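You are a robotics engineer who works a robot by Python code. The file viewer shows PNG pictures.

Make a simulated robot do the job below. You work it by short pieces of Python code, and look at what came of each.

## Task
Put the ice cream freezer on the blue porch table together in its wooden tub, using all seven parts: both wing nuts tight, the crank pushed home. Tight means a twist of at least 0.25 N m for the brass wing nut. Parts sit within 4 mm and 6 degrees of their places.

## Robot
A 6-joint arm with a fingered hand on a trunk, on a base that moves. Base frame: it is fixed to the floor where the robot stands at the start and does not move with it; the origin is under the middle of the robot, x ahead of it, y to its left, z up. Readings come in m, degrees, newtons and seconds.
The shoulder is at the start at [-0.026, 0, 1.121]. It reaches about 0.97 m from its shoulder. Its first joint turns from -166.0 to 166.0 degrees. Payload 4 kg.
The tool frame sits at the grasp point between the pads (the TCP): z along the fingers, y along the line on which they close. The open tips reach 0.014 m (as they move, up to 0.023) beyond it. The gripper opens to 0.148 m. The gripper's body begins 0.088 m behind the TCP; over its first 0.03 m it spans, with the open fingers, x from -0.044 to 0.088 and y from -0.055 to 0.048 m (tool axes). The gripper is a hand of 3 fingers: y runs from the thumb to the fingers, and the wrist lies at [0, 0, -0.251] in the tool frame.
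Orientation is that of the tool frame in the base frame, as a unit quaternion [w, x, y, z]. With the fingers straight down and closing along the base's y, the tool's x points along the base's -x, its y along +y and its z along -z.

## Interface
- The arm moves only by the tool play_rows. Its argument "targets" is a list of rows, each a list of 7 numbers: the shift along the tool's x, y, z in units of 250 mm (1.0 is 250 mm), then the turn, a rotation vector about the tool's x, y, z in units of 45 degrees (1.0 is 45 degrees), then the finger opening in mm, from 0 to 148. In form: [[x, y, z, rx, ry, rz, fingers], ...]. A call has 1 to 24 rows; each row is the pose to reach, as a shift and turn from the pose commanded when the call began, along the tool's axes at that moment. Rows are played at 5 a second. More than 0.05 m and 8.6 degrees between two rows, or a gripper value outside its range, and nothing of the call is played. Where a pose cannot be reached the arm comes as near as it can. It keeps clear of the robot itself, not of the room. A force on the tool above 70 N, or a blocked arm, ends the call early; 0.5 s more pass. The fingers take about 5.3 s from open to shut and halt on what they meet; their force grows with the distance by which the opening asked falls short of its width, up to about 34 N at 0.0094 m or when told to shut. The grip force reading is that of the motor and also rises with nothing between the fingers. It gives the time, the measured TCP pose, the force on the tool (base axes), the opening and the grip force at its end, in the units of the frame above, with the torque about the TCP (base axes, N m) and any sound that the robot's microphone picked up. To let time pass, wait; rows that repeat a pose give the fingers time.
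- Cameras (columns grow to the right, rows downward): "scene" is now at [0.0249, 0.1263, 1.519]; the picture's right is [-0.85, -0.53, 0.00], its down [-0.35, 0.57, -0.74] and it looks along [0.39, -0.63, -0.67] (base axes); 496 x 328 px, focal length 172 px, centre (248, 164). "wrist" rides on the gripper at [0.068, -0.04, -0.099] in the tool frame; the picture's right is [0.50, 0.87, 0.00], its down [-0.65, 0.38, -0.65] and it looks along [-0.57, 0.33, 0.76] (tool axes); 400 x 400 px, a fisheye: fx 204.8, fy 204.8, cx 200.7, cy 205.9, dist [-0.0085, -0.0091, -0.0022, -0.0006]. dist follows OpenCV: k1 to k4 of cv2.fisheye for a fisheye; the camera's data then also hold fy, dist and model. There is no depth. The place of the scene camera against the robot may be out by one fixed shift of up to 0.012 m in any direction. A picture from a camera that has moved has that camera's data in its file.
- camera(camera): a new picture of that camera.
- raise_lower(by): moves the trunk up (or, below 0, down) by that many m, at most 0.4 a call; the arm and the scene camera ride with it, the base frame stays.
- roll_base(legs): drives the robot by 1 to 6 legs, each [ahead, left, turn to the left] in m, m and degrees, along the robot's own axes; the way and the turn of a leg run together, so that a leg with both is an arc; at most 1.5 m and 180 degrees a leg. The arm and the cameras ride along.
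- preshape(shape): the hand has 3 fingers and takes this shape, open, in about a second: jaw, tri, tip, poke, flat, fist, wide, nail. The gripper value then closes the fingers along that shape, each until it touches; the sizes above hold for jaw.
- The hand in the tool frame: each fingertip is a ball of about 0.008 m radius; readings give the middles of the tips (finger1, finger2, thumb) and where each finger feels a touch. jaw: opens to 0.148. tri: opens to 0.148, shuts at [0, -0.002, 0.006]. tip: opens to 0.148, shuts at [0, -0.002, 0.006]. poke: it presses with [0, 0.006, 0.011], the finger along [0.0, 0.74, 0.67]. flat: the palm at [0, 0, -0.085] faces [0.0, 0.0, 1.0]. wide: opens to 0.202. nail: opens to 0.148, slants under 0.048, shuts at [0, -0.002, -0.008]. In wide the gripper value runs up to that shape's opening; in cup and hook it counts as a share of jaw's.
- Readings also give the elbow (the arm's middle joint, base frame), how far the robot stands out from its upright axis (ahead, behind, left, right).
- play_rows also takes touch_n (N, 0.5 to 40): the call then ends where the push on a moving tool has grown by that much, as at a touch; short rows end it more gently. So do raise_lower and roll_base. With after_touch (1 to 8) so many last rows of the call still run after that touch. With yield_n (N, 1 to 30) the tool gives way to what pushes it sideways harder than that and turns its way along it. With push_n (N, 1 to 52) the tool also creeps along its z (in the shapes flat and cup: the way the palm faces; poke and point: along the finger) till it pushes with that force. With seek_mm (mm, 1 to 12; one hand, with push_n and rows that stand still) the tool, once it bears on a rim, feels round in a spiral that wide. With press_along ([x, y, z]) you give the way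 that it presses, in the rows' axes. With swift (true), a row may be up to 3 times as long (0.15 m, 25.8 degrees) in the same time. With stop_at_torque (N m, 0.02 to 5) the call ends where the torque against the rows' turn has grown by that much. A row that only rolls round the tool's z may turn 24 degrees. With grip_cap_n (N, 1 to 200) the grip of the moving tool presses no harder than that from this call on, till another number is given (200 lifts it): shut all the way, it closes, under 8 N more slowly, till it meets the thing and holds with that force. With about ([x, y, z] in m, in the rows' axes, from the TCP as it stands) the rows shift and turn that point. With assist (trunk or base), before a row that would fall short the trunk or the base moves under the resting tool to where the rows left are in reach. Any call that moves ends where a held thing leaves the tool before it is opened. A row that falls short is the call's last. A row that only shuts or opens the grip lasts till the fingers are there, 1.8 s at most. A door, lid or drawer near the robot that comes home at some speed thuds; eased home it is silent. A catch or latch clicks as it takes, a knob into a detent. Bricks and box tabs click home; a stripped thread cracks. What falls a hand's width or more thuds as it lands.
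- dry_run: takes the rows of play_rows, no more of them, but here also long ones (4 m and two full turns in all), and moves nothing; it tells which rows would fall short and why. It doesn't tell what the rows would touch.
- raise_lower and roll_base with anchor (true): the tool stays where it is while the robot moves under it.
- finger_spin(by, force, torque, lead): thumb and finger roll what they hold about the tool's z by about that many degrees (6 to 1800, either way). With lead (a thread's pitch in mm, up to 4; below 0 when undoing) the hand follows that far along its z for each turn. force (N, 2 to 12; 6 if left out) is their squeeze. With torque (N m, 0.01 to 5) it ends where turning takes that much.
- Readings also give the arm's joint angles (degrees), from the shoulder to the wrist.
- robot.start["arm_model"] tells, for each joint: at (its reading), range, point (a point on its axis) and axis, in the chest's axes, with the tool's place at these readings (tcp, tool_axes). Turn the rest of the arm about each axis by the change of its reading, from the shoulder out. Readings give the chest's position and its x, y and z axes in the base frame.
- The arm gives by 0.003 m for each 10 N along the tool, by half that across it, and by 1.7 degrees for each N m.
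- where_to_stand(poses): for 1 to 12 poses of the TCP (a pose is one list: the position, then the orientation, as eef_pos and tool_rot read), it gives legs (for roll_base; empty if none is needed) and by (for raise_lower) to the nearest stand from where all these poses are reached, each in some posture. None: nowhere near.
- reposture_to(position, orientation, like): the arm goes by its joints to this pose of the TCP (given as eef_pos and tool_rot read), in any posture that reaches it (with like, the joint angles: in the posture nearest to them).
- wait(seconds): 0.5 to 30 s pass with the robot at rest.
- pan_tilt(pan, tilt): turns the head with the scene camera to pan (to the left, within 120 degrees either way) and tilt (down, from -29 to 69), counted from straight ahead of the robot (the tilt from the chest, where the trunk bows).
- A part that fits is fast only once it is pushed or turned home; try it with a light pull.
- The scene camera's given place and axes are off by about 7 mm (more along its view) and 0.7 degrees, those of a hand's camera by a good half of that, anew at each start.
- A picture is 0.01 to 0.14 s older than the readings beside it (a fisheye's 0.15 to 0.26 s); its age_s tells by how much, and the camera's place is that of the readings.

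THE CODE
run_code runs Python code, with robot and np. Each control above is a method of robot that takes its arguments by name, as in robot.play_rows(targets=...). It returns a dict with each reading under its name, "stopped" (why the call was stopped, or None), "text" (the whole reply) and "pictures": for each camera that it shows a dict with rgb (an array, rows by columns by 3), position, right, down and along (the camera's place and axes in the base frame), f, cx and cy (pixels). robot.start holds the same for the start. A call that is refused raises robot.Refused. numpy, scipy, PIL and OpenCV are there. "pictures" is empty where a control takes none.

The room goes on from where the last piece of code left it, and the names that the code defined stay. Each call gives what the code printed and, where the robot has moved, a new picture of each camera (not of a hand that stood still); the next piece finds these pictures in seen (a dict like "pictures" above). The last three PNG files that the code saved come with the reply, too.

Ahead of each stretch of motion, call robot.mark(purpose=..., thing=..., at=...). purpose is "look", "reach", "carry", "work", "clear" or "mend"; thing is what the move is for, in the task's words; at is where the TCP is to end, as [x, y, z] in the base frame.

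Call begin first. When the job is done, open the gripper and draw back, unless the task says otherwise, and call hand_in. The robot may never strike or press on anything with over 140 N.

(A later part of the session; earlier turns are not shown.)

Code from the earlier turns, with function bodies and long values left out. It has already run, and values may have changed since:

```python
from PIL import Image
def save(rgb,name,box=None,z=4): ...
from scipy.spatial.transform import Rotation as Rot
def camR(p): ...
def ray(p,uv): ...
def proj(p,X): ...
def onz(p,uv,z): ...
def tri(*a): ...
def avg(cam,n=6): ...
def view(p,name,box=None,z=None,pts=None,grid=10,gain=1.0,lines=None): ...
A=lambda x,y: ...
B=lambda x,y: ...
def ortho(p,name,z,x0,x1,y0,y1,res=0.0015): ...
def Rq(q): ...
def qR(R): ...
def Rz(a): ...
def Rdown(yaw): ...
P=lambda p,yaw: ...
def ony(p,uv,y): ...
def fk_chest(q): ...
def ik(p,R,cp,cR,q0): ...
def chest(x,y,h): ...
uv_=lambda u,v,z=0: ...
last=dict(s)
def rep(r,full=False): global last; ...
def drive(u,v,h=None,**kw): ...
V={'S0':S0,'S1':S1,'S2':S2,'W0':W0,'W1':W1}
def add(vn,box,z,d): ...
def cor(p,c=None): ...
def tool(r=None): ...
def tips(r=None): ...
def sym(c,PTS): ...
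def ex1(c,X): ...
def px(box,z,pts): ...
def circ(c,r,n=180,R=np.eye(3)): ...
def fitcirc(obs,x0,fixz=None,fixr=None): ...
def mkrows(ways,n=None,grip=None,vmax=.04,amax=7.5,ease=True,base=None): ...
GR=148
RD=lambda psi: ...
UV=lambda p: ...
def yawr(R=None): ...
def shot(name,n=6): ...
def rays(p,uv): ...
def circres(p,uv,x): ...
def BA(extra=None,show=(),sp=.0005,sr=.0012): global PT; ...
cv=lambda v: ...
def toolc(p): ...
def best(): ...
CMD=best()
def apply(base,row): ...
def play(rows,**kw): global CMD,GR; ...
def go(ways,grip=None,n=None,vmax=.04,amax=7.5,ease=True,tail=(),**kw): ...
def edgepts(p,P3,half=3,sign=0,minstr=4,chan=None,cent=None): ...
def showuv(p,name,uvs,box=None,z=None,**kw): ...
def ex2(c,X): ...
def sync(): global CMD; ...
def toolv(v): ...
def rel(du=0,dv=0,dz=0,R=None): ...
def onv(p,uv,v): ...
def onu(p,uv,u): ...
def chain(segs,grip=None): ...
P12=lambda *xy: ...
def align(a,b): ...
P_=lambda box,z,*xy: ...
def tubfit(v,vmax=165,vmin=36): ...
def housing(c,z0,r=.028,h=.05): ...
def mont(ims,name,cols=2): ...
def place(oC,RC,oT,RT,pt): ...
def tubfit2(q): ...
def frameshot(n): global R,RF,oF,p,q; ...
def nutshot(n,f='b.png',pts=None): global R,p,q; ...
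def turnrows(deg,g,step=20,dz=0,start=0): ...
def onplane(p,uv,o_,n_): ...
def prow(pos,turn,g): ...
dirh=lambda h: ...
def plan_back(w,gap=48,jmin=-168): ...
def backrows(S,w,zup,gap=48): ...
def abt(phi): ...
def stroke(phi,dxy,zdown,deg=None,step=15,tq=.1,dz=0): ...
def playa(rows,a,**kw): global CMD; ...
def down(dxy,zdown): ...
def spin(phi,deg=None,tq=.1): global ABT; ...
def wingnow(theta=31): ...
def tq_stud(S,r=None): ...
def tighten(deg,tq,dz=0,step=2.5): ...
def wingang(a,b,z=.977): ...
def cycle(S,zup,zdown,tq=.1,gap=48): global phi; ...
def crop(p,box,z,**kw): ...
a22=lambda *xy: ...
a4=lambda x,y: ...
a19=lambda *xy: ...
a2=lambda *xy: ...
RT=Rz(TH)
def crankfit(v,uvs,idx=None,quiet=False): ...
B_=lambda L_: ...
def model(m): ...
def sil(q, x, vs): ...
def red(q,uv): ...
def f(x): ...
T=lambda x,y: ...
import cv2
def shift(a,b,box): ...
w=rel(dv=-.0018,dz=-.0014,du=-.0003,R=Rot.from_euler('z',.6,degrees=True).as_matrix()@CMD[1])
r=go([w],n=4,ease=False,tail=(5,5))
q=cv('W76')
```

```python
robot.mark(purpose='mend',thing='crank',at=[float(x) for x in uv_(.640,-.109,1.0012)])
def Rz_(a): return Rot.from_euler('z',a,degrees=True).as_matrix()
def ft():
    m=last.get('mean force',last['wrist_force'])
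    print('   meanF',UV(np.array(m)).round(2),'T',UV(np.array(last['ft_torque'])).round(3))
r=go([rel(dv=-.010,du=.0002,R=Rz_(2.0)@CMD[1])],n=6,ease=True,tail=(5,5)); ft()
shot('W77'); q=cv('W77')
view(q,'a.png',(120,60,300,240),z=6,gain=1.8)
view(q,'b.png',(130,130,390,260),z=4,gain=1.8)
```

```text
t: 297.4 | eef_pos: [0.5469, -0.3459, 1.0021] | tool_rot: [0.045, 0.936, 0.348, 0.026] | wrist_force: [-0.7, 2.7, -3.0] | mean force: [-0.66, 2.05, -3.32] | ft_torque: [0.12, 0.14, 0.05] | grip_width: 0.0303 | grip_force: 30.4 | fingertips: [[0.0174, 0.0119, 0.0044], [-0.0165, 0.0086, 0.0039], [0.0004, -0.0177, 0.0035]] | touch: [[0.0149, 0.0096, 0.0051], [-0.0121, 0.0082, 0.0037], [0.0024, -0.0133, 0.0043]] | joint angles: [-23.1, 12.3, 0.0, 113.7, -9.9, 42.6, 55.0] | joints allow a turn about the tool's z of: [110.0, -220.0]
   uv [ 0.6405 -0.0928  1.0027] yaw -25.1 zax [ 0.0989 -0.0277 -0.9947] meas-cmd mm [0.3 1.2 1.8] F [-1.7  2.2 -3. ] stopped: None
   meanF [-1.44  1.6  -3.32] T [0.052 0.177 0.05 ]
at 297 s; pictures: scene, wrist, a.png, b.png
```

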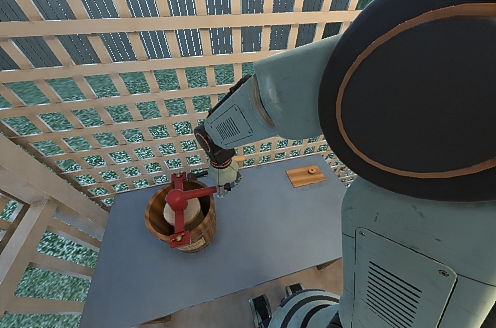

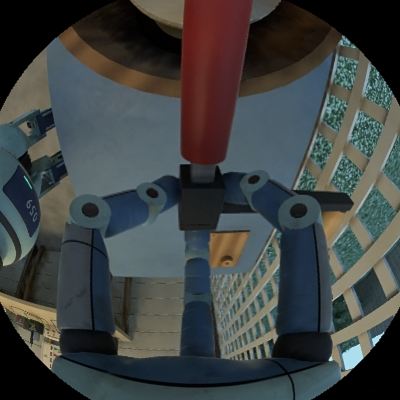

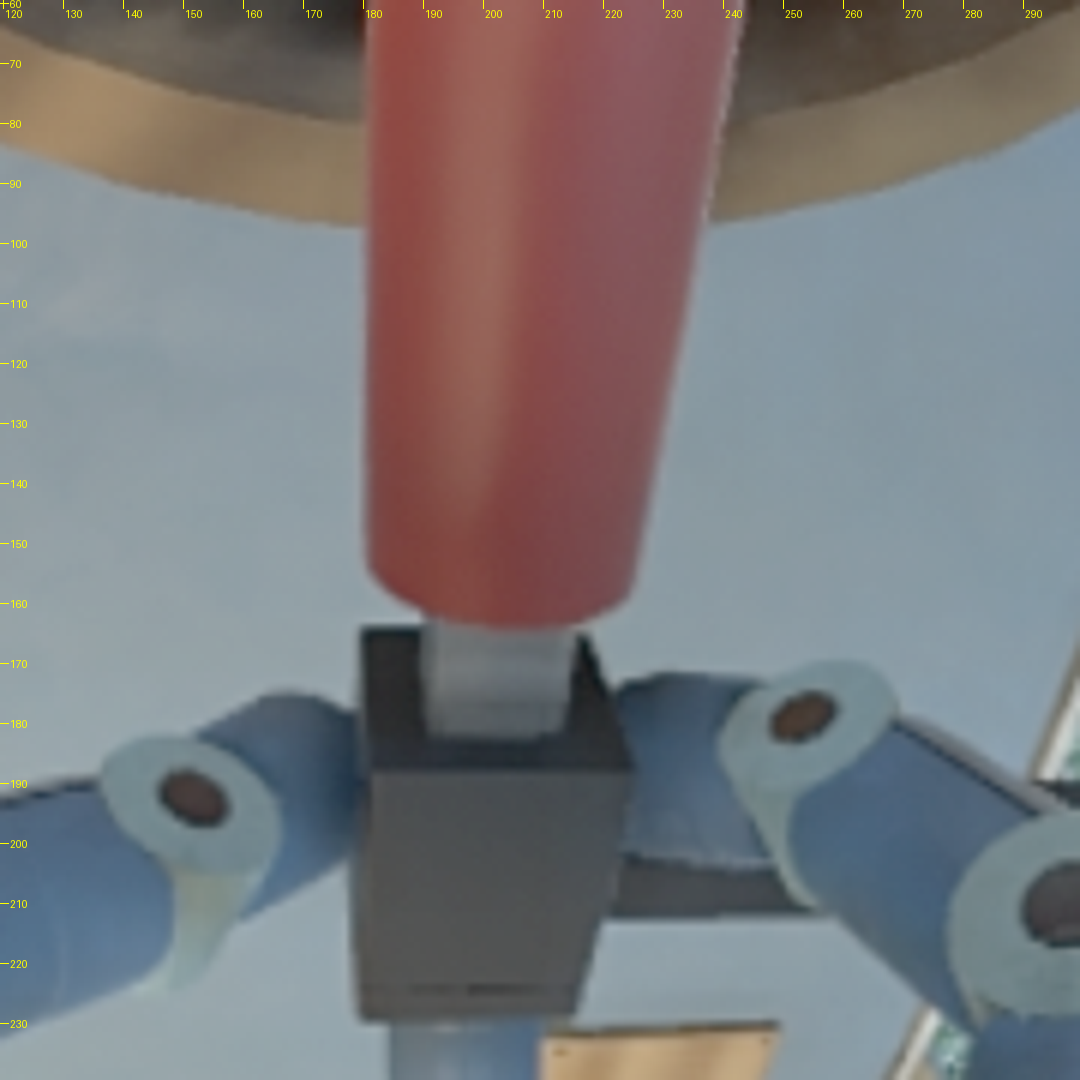

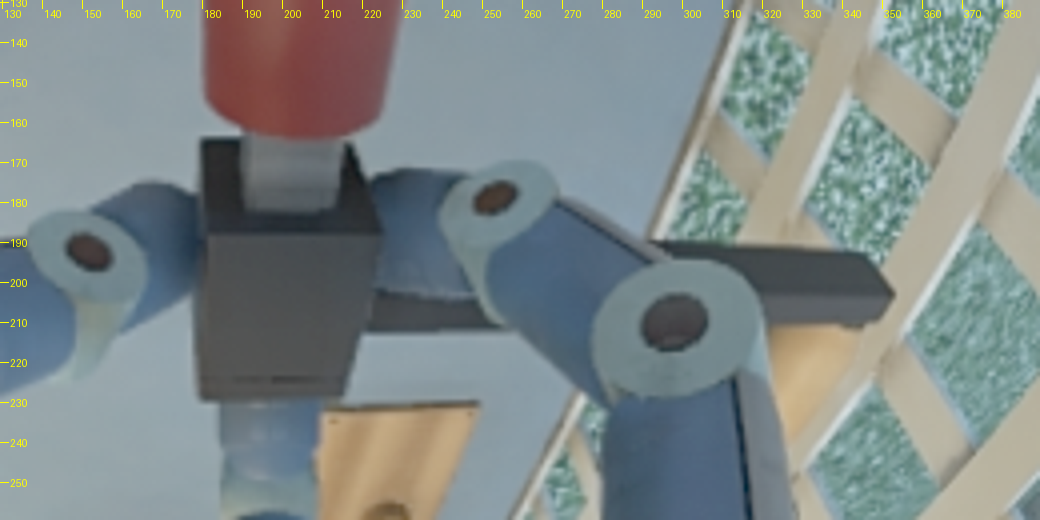

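```python
o,RC=crankfit('W77',B_([(199,138),(354,143),(205,234),(382,233),(198,402),(345,399),(866,253),(895,292),(876,324)]))
ims=[]
for n in ['W71','W72','W73','W74','W75','W76']:
    view(cv(n),'t.png',(130,130,390,260),z=4,gain=1.8); ims.append(Image.open('t.png').copy())
for k,nm in enumerate(['a.png','b.png','c.png']):
    M=Image.new('RGB',(1040,1040)); M.paste(ims[2*k],(0,0)); M.paste(ims[2*k+1],(0,520)); M.save(nm)
```

```text
W77 mouth [ 0.6419 -0.0748  0.9996] rel tcp [ 0.0015  0.0194 -0.0036] rot [-0.22  1.06 -1.23] rms 0.41 sd [0.0001 0.0003 0.0004] [0.41 0.17 0.14]
at 297 s; pictures: a.png, b.png, c.png
```

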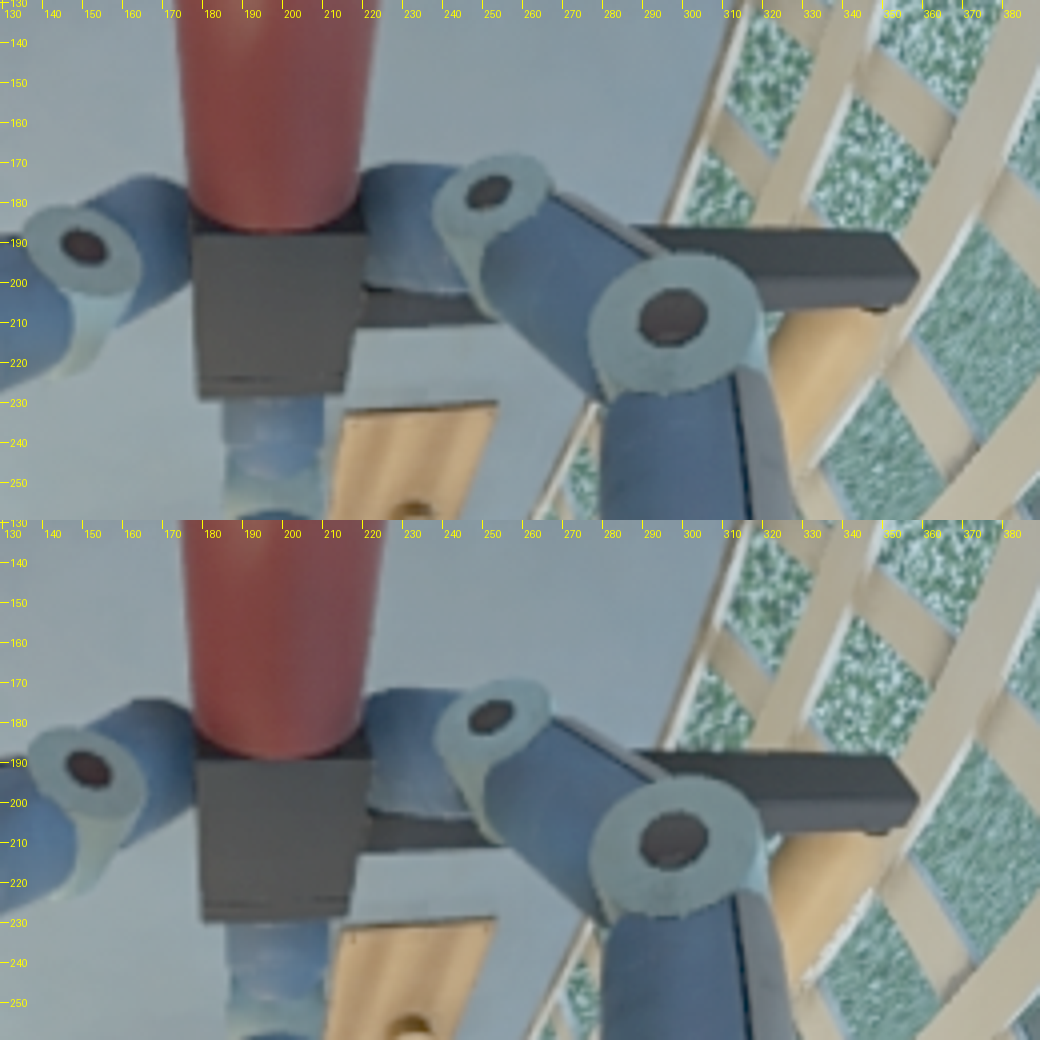

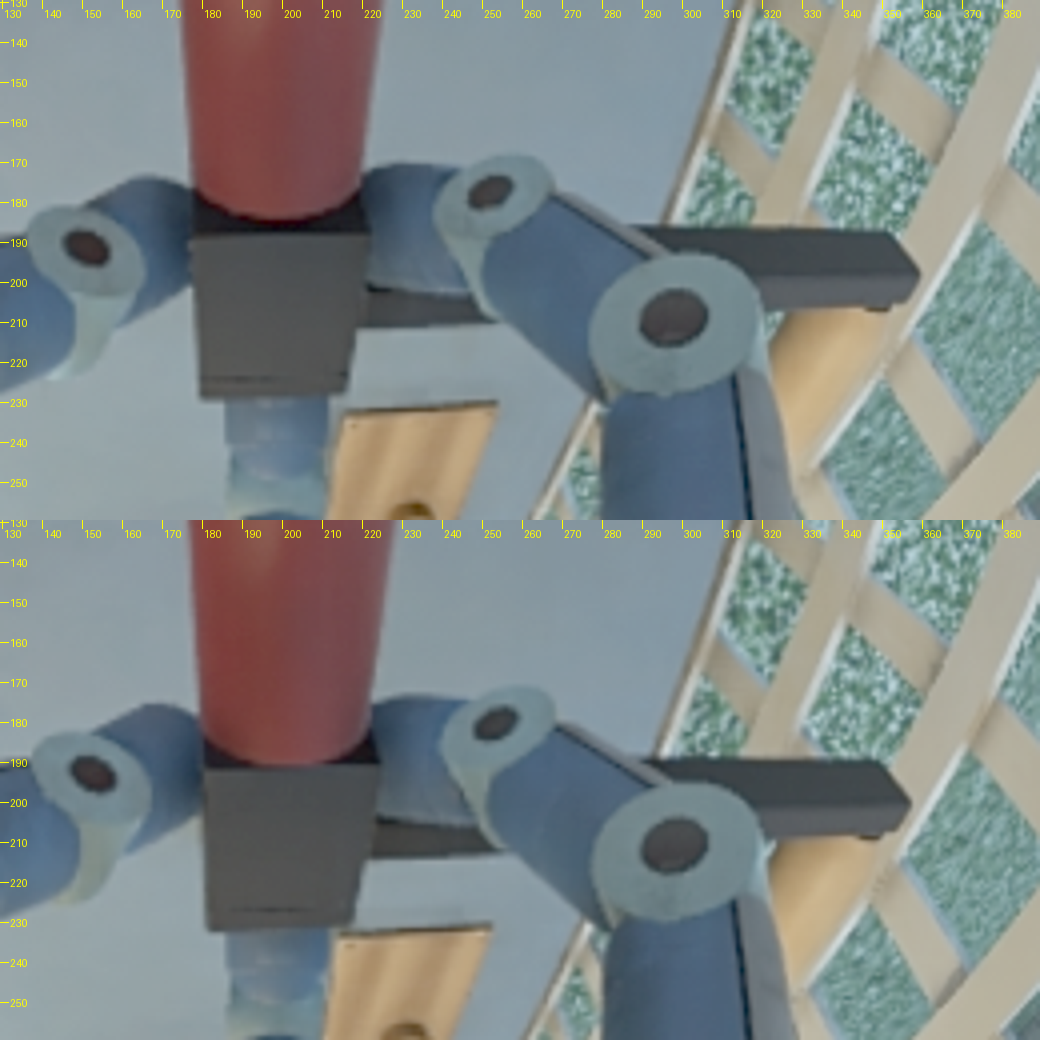

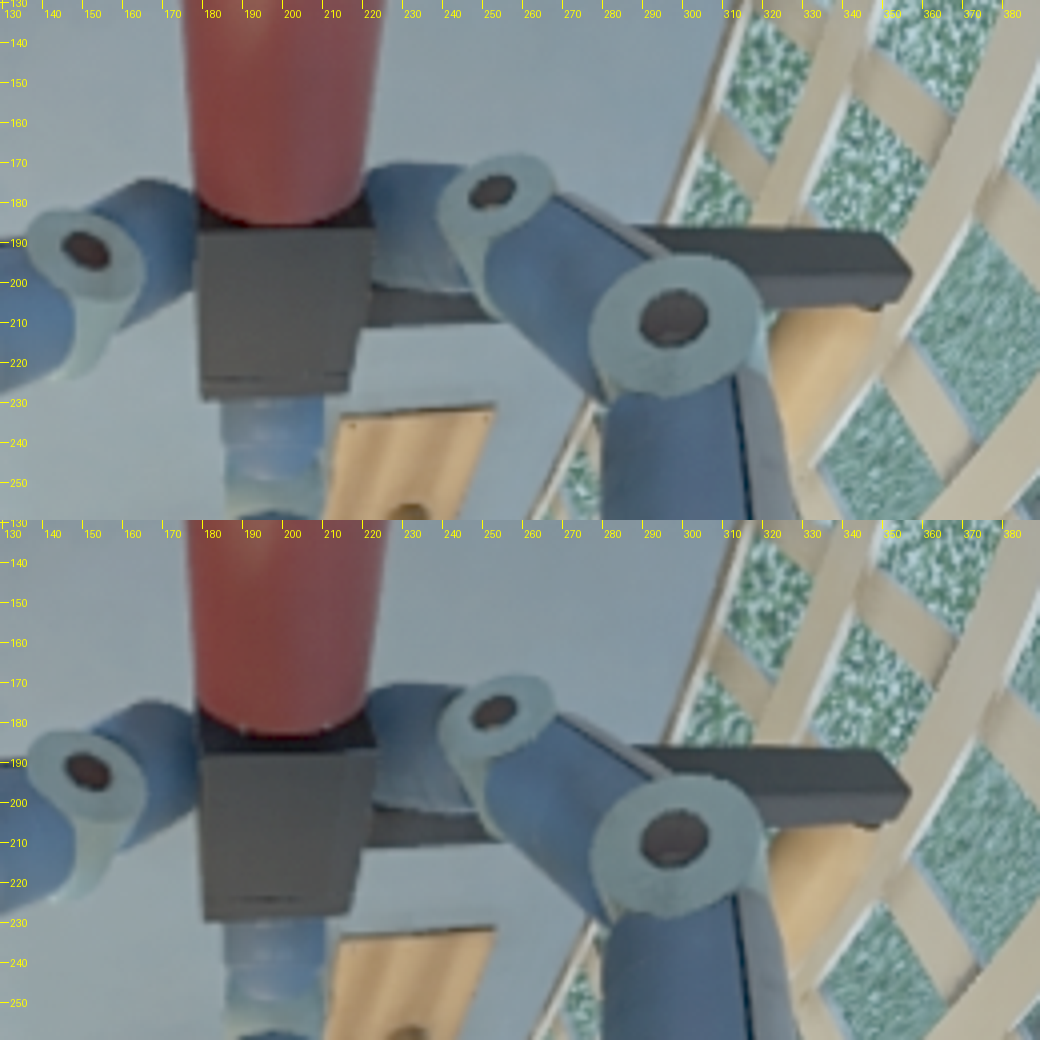

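```python
p,R=toolv('W77')
w=place(o,RC,uv_(.6417,-.0915,0.9994),RT@Rot.from_euler('z',1.0,degrees=True).as_matrix(),p)
print(UV(w[0]),UV(CMD[0]))
r=go([w],n=7,ease=True); ft()
shot('W78'); q=cv('W78')
view(q,'a.png',(120,60,300,240),z=6,gain=1.8)
view(q,'b.png',(130,130,390,260),z=4,gain=1.8)
```

```text
[ 0.6407 -0.1107  1.0006] [ 0.6402 -0.094   1.0009]
t: 299.0 | eef_pos: [0.5405, -0.3612, 1.0012] | tool_rot: [0.048, 0.929, 0.366, 0.034] | wrist_force: [-0.8, 0.8, -2.5] | ft_torque: [0.16, 0.16, -0.01] | grip_width: 0.0307 | grip_force: 30.2 | fingertips: [[0.0173, 0.0117, 0.0055], [-0.0169, 0.0106, 0.0046], [0.0005, -0.0157, 0.0018]] | touch: [[0.0145, 0.0105, 0.0052], [-0.0114, 0.0081, 0.004], [0.0022, -0.0118, 0.0035]] | joint angles: [-21.0, 11.1, 0.0, 115.7, -9.5, 40.4, 50.6] | joints allow a turn about the tool's z of: [120.0, -220.0]
   uv [ 0.6413 -0.109   1.0014] yaw -22.9 zax [ 0.1156 -0.018  -0.9931] meas-cmd mm [0.6 1.7 0.8] F [-1.1  0.4 -2.5] stopped: None
   meanF [-1.06  0.4  -2.5 ] T [ 0.08   0.212 -0.01 ]
at 299 s; pictures: scene, wrist, a.png, b.png
```

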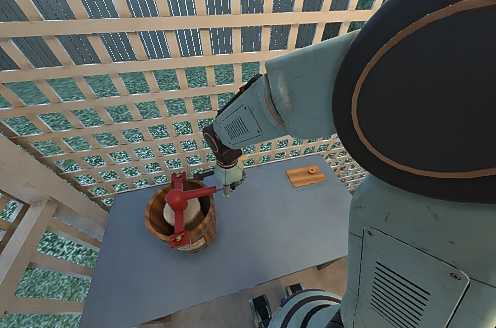

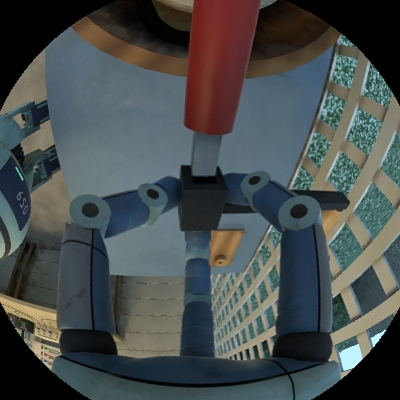

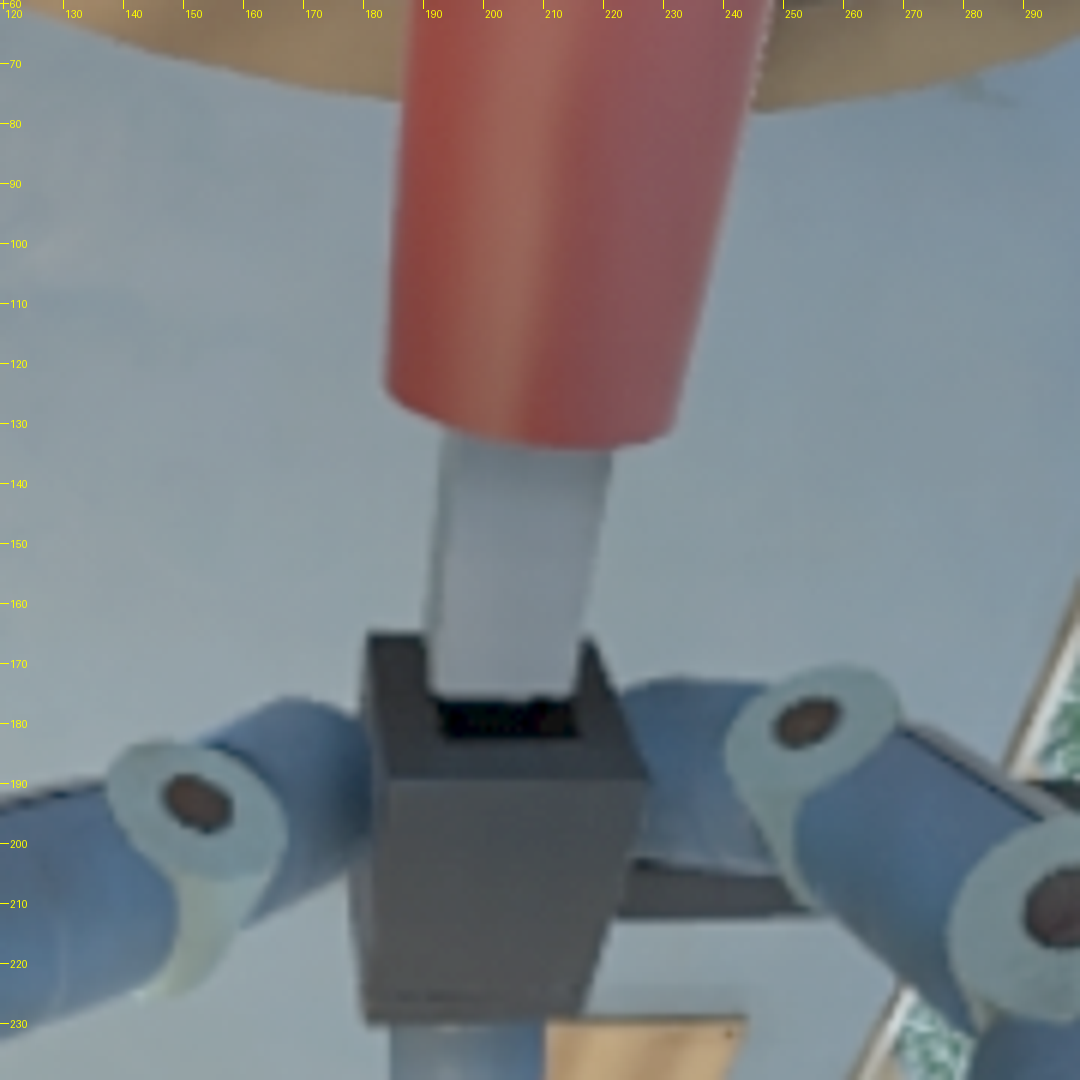

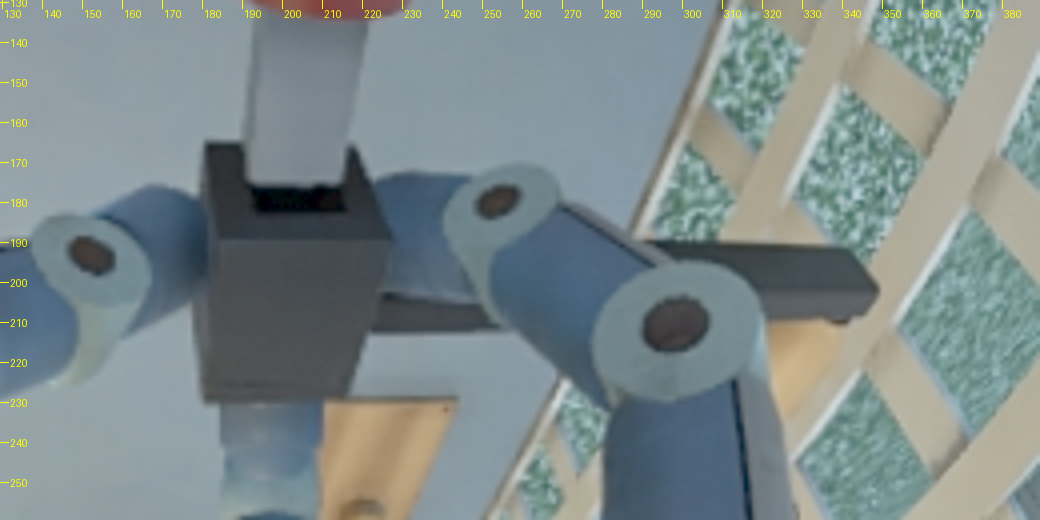

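```python
o,RC=crankfit('W78',B_([(204,141),(354,145),(217,240),(393,238),(204,404),(348,401),(849,250),(880,288),(862,321)]))
for nm,pt,z in [('tipL',(432,698),1.0056),('tipR',(575,696),1.0056),('baseL',(449,435),1.0056),('baseR',(611,452),1.0056)]:
    print(nm,UV(onz(q,T(*pt),z)))
print(UV(toolv('W78')[0]),UV(CMD[0]))
```

```text
W78 mouth [ 0.6433 -0.0911  0.9986] rel tcp [ 0.0018  0.0191 -0.003 ] rot [ 0.69  2.18 -0.14] rms 0.33 sd [0.0001 0.0003 0.0004] [0.4  0.16 0.14]
tipL [ 0.6359 -0.0863  1.0056]
tipR [ 0.6484 -0.0856  1.0056]
baseL [ 0.6348 -0.062   1.0056]
baseR [ 0.6475 -0.0624  1.0056]
[ 0.6415 -0.1102  1.0016] [ 0.6407 -0.1107  1.0006]
at 299 s; pictures: none, as the robot has not moved
```

```python
p,R=toolv('W78')
Rt=RT@Rot.from_rotvec(np.radians([.3,-.4,0])).as_matrix()
w1=place(o,RC,uv_(.6421,-.0895,0.9998),Rt,p)
w2=place(o,RC,uv_(.6419,-.0590,0.9998),Rt,p)
robot.mark(purpose='work',thing='crank',at=[float(x) for x in w2[0]])
print(UV(w1[0]),UV(w2[0]))
rows=mkrows([w1],3,GR,.04,7.5,False,CMD)
rows2=mkrows([w1,w2],17,GR,.04,7.5,False,CMD)
print(np.round([UV(apply(CMD,r_)[0]) for r_ in rows2],4)[:8])
r=play(rows2,touch_n=5); ft()
shot('W79'); q=cv('W79')
view(q,'a.png',(120,60,300,240),z=6,gain=1.8)
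view(q,'b.png',(130,130,390,260),z=4,gain=1.8)
```

```text
[ 0.6394 -0.1091  1.0018] [ 0.6392 -0.0786  1.0018]
[[ 0.6404 -0.1104  1.0008]
 [ 0.6402 -0.1101  1.001 ]
 [ 0.64   -0.1098  1.0013]
 [ 0.6397 -0.1095  1.0015]
 [ 0.6395 -0.1092  1.0018]
 [ 0.6394 -0.1074  1.0018]
 [ 0.6394 -0.1048  1.0018]
 [ 0.6393 -0.1022  1.0018]]
t: 302.9 | eef_pos: [0.5502, -0.3366, 1.0015] | tool_rot: [0.066, 0.927, 0.366, 0.047] | wrist_force: [1.4, 1.7, -6.6] | ft_torque: [0.07, 0.16, -0.05] | grip_width: 0.0302 | grip_force: 29.9 | fingertips: [[0.018, 0.0126, 0.0045], [-0.016, 0.0101, 0.0049], [-0.0001, -0.0172, 0.0034]] | touch: [[0.015, 0.009, 0.004], [-0.0118, 0.0087, 0.0052], [0.0022, -0.0119, 0.003]] | joint angles: [-25.2, 11.2, 0.0, 115.9, -13.8, 38.8, 57.9] | joints allow a turn about the tool's z of: [110.0, -230.0] | stopped in row 17: the force on the tool changed by as much as was asked; the commanded pose now lies on the row's line, as far along as the tool got
   uv [ 0.6398 -0.0833  1.0019] yaw -22.9 zax [ 0.1589 -0.0262 -0.9869] meas-cmd mm [0. 0. 0.] F [ 0.6  2.1 -6.6] stopped: stopped in row 17: the force on the tool changed by as much as was asked; the commanded pose now lies on the row's line, as far along as the tool got
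   meanF [ 0.58  2.12 -6.6 ] T [-0.002  0.175 -0.05 ]
at 303 s; pictures: scene, wrist, a.png, b.png
```

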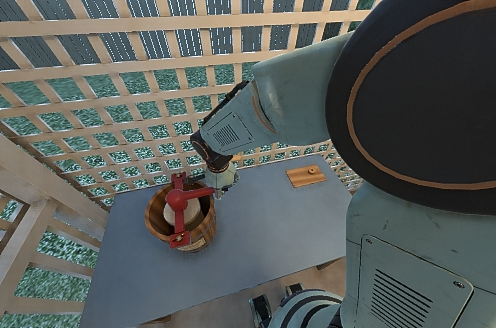

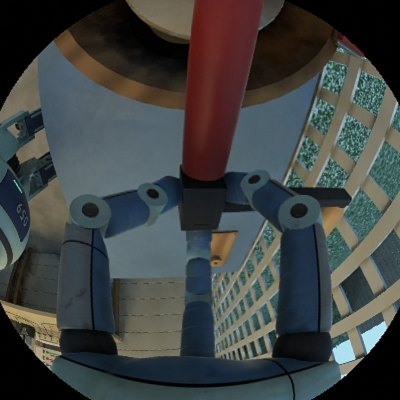

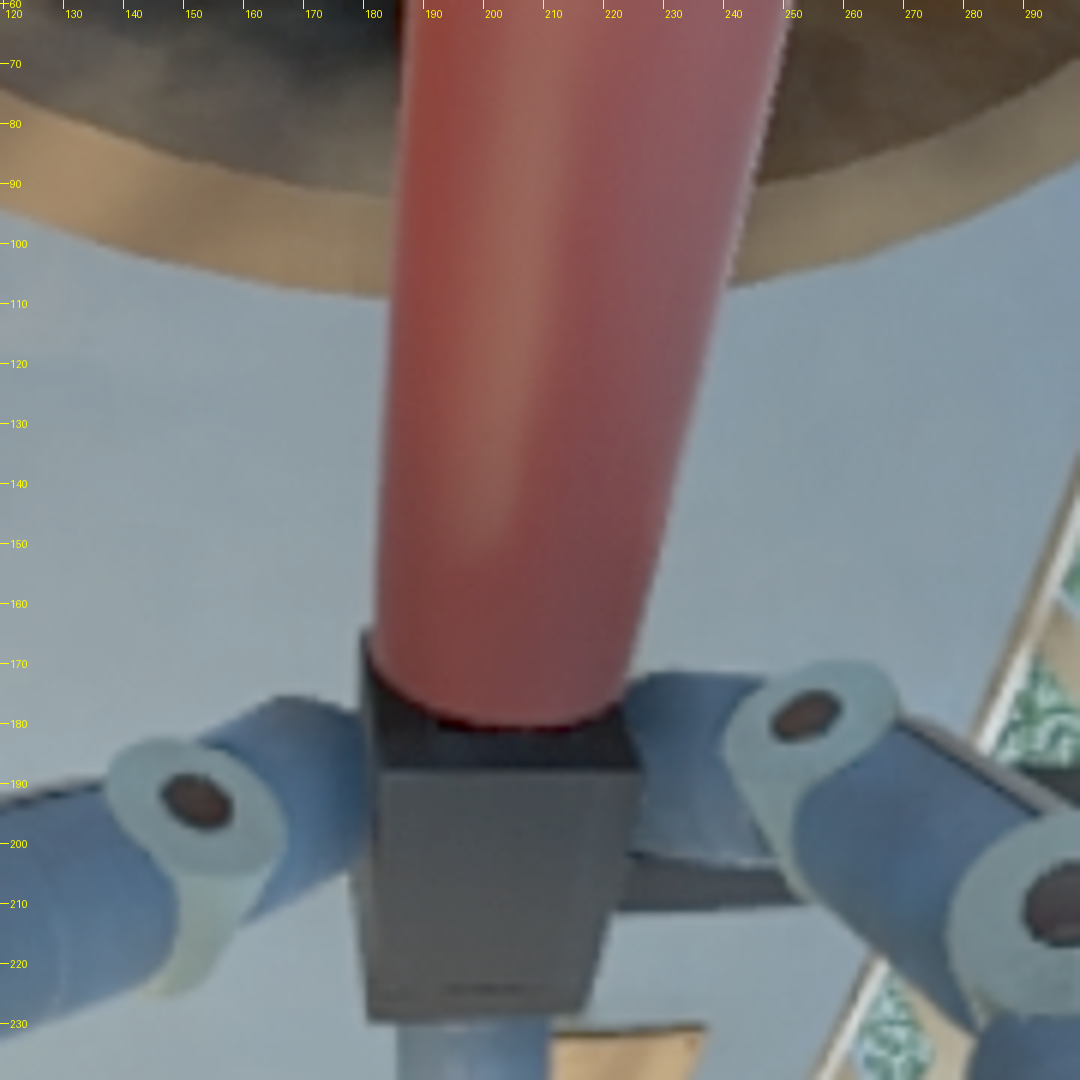

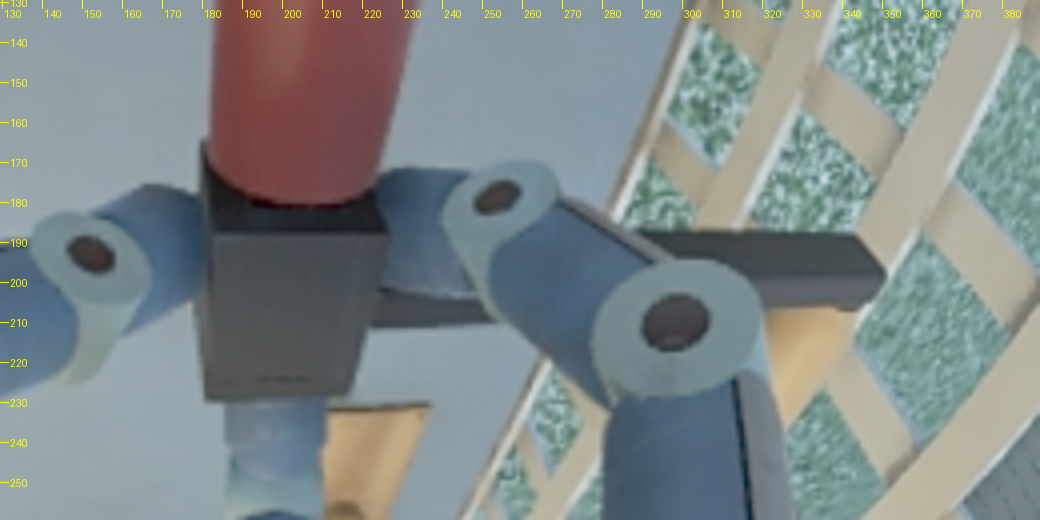

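```python
w1=rel(dv=.005,dz=-.002); w2=rel(dv=.0135,dz=-.005)
robot.mark(purpose='work',thing='crank',at=[float(x) for x in uv_(.640,-.077,1.0005)])
r=go([w1,w2],n=10,ease=True,tail=(5,5,5,5)); ft()
print([l for l in r['text'].split('\n') if not any(l.startswith(k) for k in last.keys())])
shot('W80'); shot('S80'); q=cv('W80')
view(q,'a.png',(120,60,300,240),z=6,gain=1.8)
def tubshift(b):
    for nm,box in [('housing',(163,188,187,212)),('tub left rim',(142,192,162,232)),('near nut',(166,230,192,250)),('tub bottom',(184,240,212,256)),('table corner',(100,180,135,205)),('lattice',(120,140,175,175))]:
        print('  ',nm,shift('S70',b,box))
tubshift('S80')
```

```text
t: 306.1 | eef_pos: [0.5525, -0.3307, 0.9999] | tool_rot: [0.069, 0.928, 0.365, 0.044] | wrist_force: [-8.5, -14.7, 2.2] | mean force: [-8.01, -15.17, 3.0] | ft_torque: [-0.09, 0.19, 0.02] | grip_width: 0.0307 | grip_force: 30.1 | fingertips: [[0.0154, 0.0132, 0.0054], [-0.0169, 0.012, 0.0054], [-0.0004, -0.0162, 0.002]] | touch: [[0.0136, 0.0108, 0.0042], [-0.013, 0.0098, 0.0037], [0.003, -0.0119, 0.003]] | joint angles: [-26.5, 12.0, 0.0, 115.2, -14.8, 39.3, 59.9] | joints allow a turn about the tool's z of: [110.0, -230.0]
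   uv [ 0.639  -0.0764  1.0006] yaw -23.0 zax [ 0.1587 -0.0334 -0.9868] meas-cmd mm [-0.7 -6.5  3.7] F [ -1.7 -16.9   2.2] stopped: None
   meanF [ -1.09 -17.12   3.  ] T [-0.16   0.136  0.02 ]
[]
   housing (array([-0.43,  0.22]), 0.961)
   tub left rim (array([-0.48,  0.14]), 0.986)
   near nut (array([-0.52,  0.09]), 0.887)
   tub bottom (array([-0.35, -0.02]), 0.931)
   table corner (array([0.25, 0.16]), 0.934)
   lattice (array([0.14, 0.16]), 0.915)
at 306 s; pictures: scene, wrist, a.png
```

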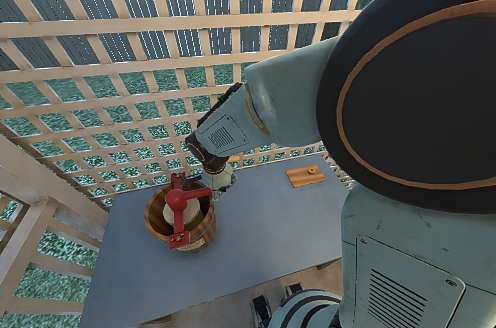

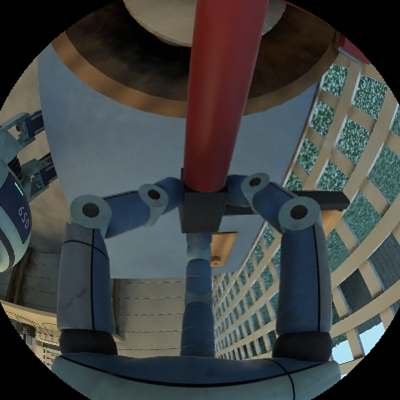

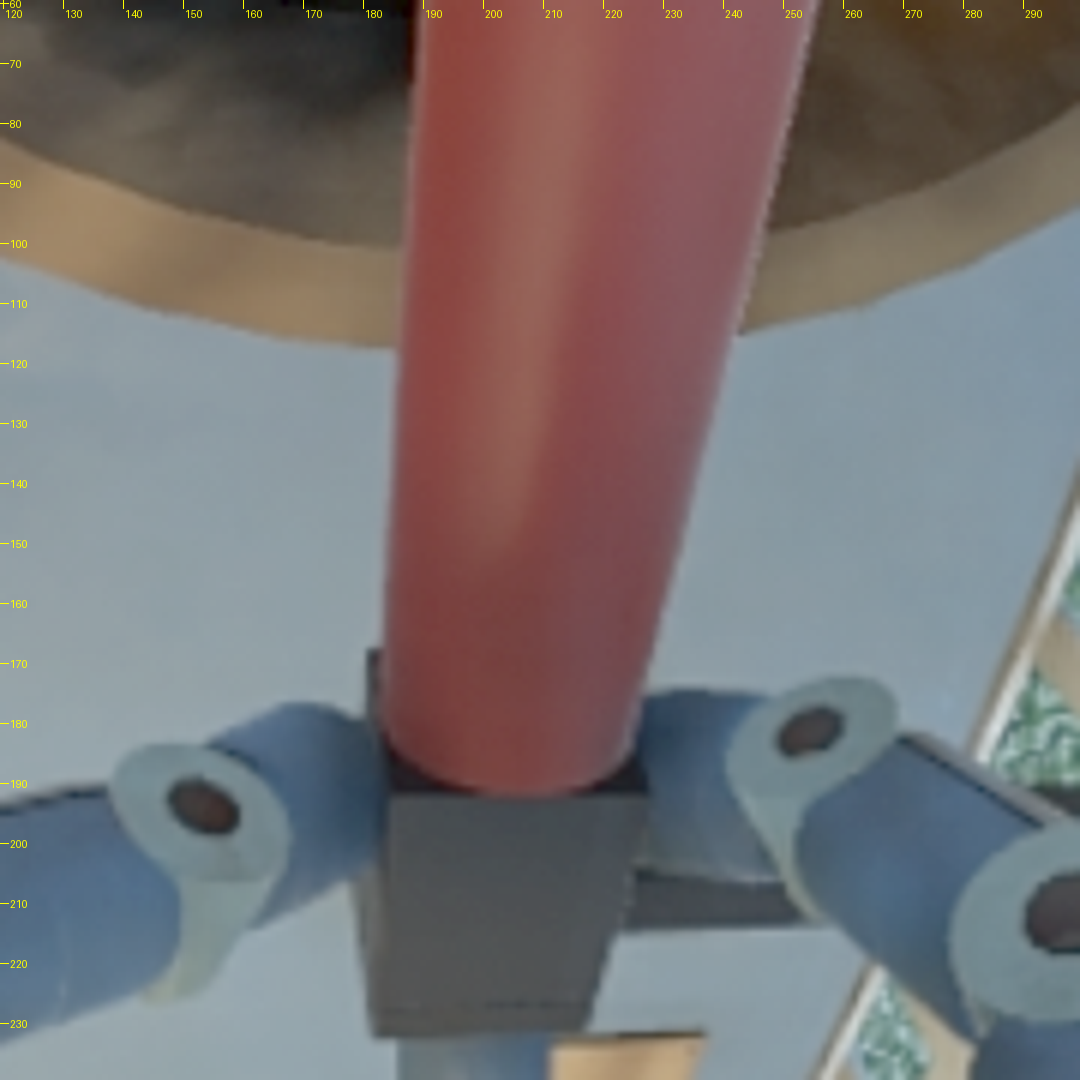

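```python
r=go([rel(dv=.007,dz=-.0055)],n=7,ease=True,tail=(5,5,5)); ft()
print([l for l in r['text'].split('\n') if not any(l.startswith(k) for k in last.keys())], [k for k in last if k not in V['W69']['state']])
shot('W81'); shot('S81'); q=cv('W81')
view(q,'a.png',(120,60,300,240),z=6,gain=1.8)
tubshift('S81')
```

```text
t: 308.4 | eef_pos: [0.5526, -0.3269, 0.9997] | tool_rot: [0.07, 0.927, 0.367, 0.047] | wrist_force: [-12.4, -20.2, 14.7] | mean force: [-11.45, -20.51, 15.31] | ft_torque: [-0.08, 0.09, 0.15] | grip_width: 0.0313 | grip_force: 29.3 | fingertips: [[0.0149, 0.0146, 0.0052], [-0.0182, 0.0119, 0.0048], [-0.0005, -0.0133, 0.0024]] | touch: [[0.0134, 0.0114, 0.0035], [-0.0143, 0.0097, 0.004], [0.0022, -0.0101, 0.0024]] | joint angles: [-27.2, 12.3, 0.0, 115.2, -15.2, 38.9, 60.8] | joints allow a turn about the tool's z of: [110.0, -230.0]
   uv [ 0.6381 -0.0719  0.9994] yaw -22.8 zax [ 0.1651 -0.0301 -0.9858] meas-cmd mm [-1.7 -9.1  8. ] F [ -3.  -23.5  14.7] stopped: None
   meanF [ -2.04 -23.4   15.31] T [-0.11   0.049  0.15 ]
[] ['mean force', 'pictures']
   housing (array([-1.69,  0.44]), 0.954)
   tub left rim (array([-1.7 ,  0.37]), 0.985)
   near nut (array([-1.9 ,  0.14]), 0.868)
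   tub bottom (array([-1.35,  0.2 ]), 0.922)
   table corner (array([0.35, 0.31]), 0.894)
   lattice (array([0.21, 0.25]), 0.822)
at 308 s; pictures: scene, wrist, a.png
```

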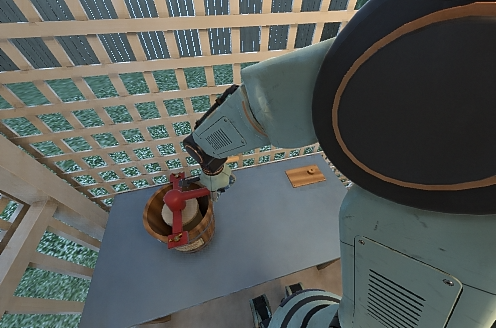

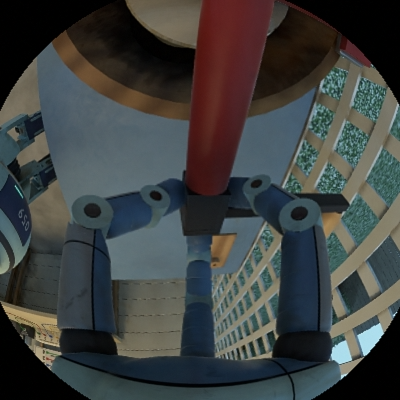

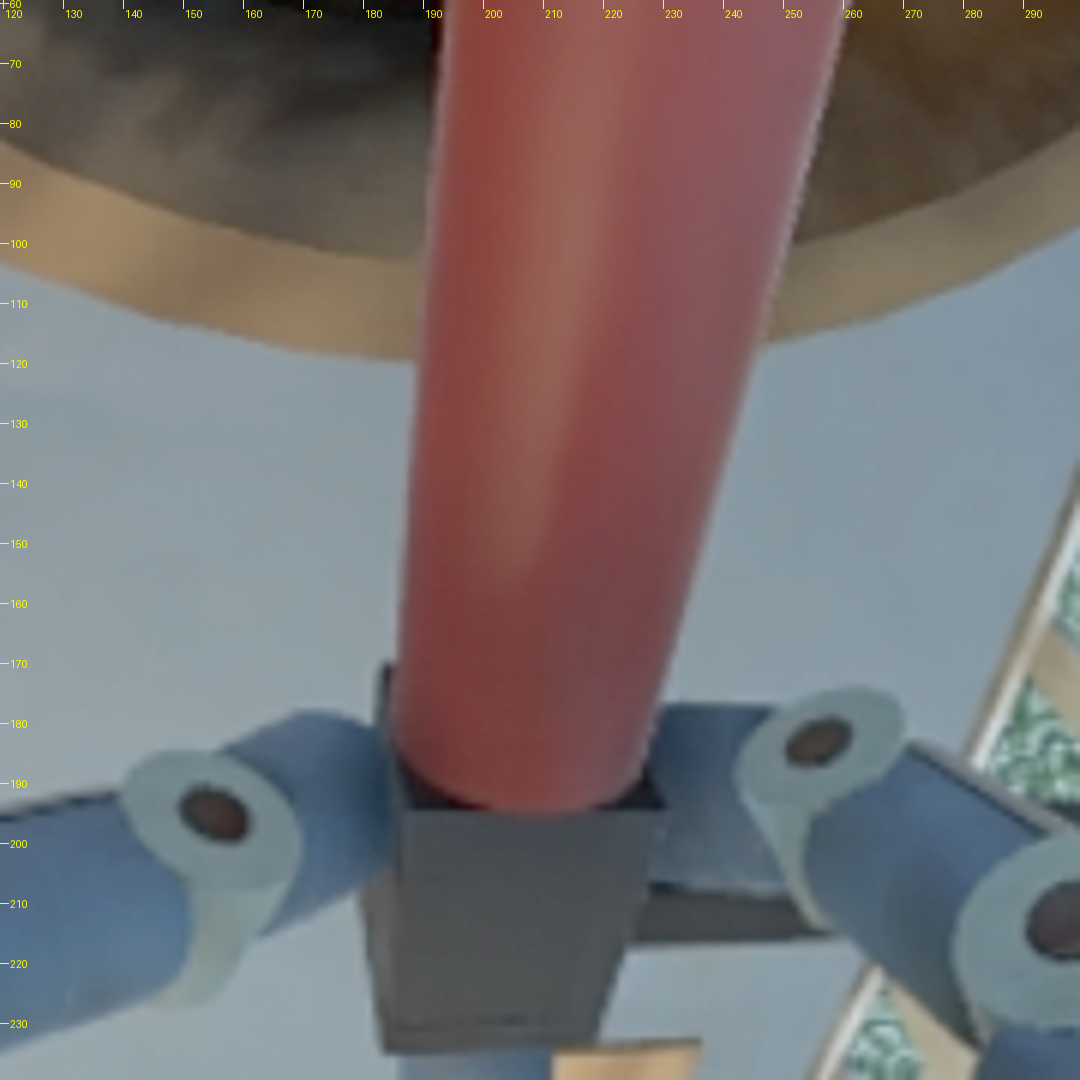

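```python
c=UV(CMD[0]); print(c)
w=rel(dv=-.0750-c[1],dz=.9995-c[2],du=-.0002)
robot.mark(purpose='work',thing='crank',at=[float(x) for x in w[0]])
r=go([w],n=7,ease=True,tail=(5,5)); ft()
def gap(n,x):
    im=V[n]['rgb'].astype(float)
    print(n,'R-G',(im[180:197,x-3:x+4,0]-im[180:197,x-3:x+4,1]).mean(1).round(0),'\n    G  ',im[180:197,x-3:x+4,1].mean(1).round(0))
shot('W82'); gap('W80',206); gap('W81',209); gap('W82',206)
r=go([rel(dv=-.0024)],n=7,ease=False,touch_n=3,tail=(5,5)); ft()
shot('W83'); gap('W83',206); shot('S83')
view(cv('W82'),'a.png',(150,140,270,240),z=8,gain=1.8)
view(cv('W83'),'b.png',(150,140,270,240),z=8,gain=1.8)
tubshift('S83')
```

```text
[ 0.6398 -0.0628  0.9914]
t: 310.2 | eef_pos: [0.5535, -0.33, 1.0022] | tool_rot: [0.066, 0.927, 0.366, 0.048] | wrist_force: [-0.9, 0.5, -2.3] | mean force: [-1.26, 1.36, -2.4] | ft_torque: [0.12, 0.14, 0.08] | grip_width: 0.0306 | grip_force: 30.4 | fingertips: [[0.0172, 0.0125, 0.0043], [-0.0168, 0.0103, 0.0044], [-0.0003, -0.0157, 0.0014]] | touch: [[0.0142, 0.0104, 0.0056], [-0.0128, 0.0076, 0.0037], [0.0009, -0.0118, 0.0025]] | joint angles: [-26.2, 11.7, 0.0, 115.5, -14.0, 38.8, 59.0] | joints allow a turn about the tool's z of: [110.0, -230.0]
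   uv [ 0.6396 -0.0752  1.0023] yaw -23.0 zax [ 0.1611 -0.0244 -0.9866] meas-cmd mm [ 0.  -0.2  2.8] F [-1.   0.1 -2.3] stopped: None
   meanF [-1.71  0.72 -2.4 ] T [0.052 0.177 0.08 ]
W80 R-G [43. 43. 43. 43. 43. 43. 43. 43. 43. 42. 41. 34. 20.  6. -2. -4. -4.] 
    G   [24. 23. 23. 23. 23. 24. 24. 24. 24. 24. 25. 27. 25. 23. 26. 28. 28.]
W81 R-G [41. 41. 42. 42. 42. 42. 43. 43. 43. 43. 43. 43. 43. 41. 34. 21.  7.] 
    G   [23. 23. 23. 22. 22. 22. 23. 23. 23. 24. 23. 24. 24. 26. 28. 26. 25.]
W82 R-G [41. 41. 40. 40. 40. 40. 39. 36. 27. 15.  4. -2. -4. -4. -4. -4. -4.] 
    G   [23. 23. 23. 23. 23. 23. 24. 27. 19.  7. 10. 23. 28. 28. 28. 28. 28.]
t: 312.2 | eef_pos: [0.5523, -0.3306, 1.0019] | tool_rot: [0.066, 0.927, 0.365, 0.047] | wrist_force: [0.4, 1.3, -2.6] | mean force: [0.58, 1.22, -3.13] | ft_torque: [0.09, 0.11, 0.0] | grip_width: 0.0309 | grip_force: 29.5 | fingertips: [[0.0172, 0.0125, 0.0043], [-0.0168, 0.0103, 0.0044], [-0.0003, -0.0157, 0.0014]] | touch: [[0.014, 0.0099, 0.005], [-0.0135, 0.0079, 0.0043], [0.0015, -0.0112, 0.0027]] | joint angles: [-25.9, 11.5, 0.0, 115.7, -14.0, 38.7, 58.7] | joints allow a turn about the tool's z of: [110.0, -230.0]
   uv [ 0.6387 -0.077   1.0021] yaw -22.9 zax [ 0.159  -0.0254 -0.987 ] meas-cmd mm [-0.9  0.4  2.6] F [-0.2  1.3 -2.6] stopped: None
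   meanF [ 0.03  1.35 -3.13] T [0.037 0.137 0.   ]
W83 R-G [38. 38. 36. 33. 25. 14.  5.  1. -1. -2. -3. -3. -4. -4. -4. -4. -4.] 
    G   [21. 21. 22. 24. 18.  7.  4.  5.  6.  5.  9. 23. 28. 28. 28. 27. 27.]
   housing (array([-1.07,  0.15]), 0.969)
   tub left rim (array([-1.18,  0.23]), 0.991)
   near nut (array([-1.11,  0.15]), 0.822)
   tub bottom (array([-0.84,  0.11]), 0.913)
   table corner (array([-0.02, -0.02]), 0.994)
   lattice (array([-0.02, -0.02]), 0.994)
at 312 s; pictures: scene, wrist, a.png, b.png
```

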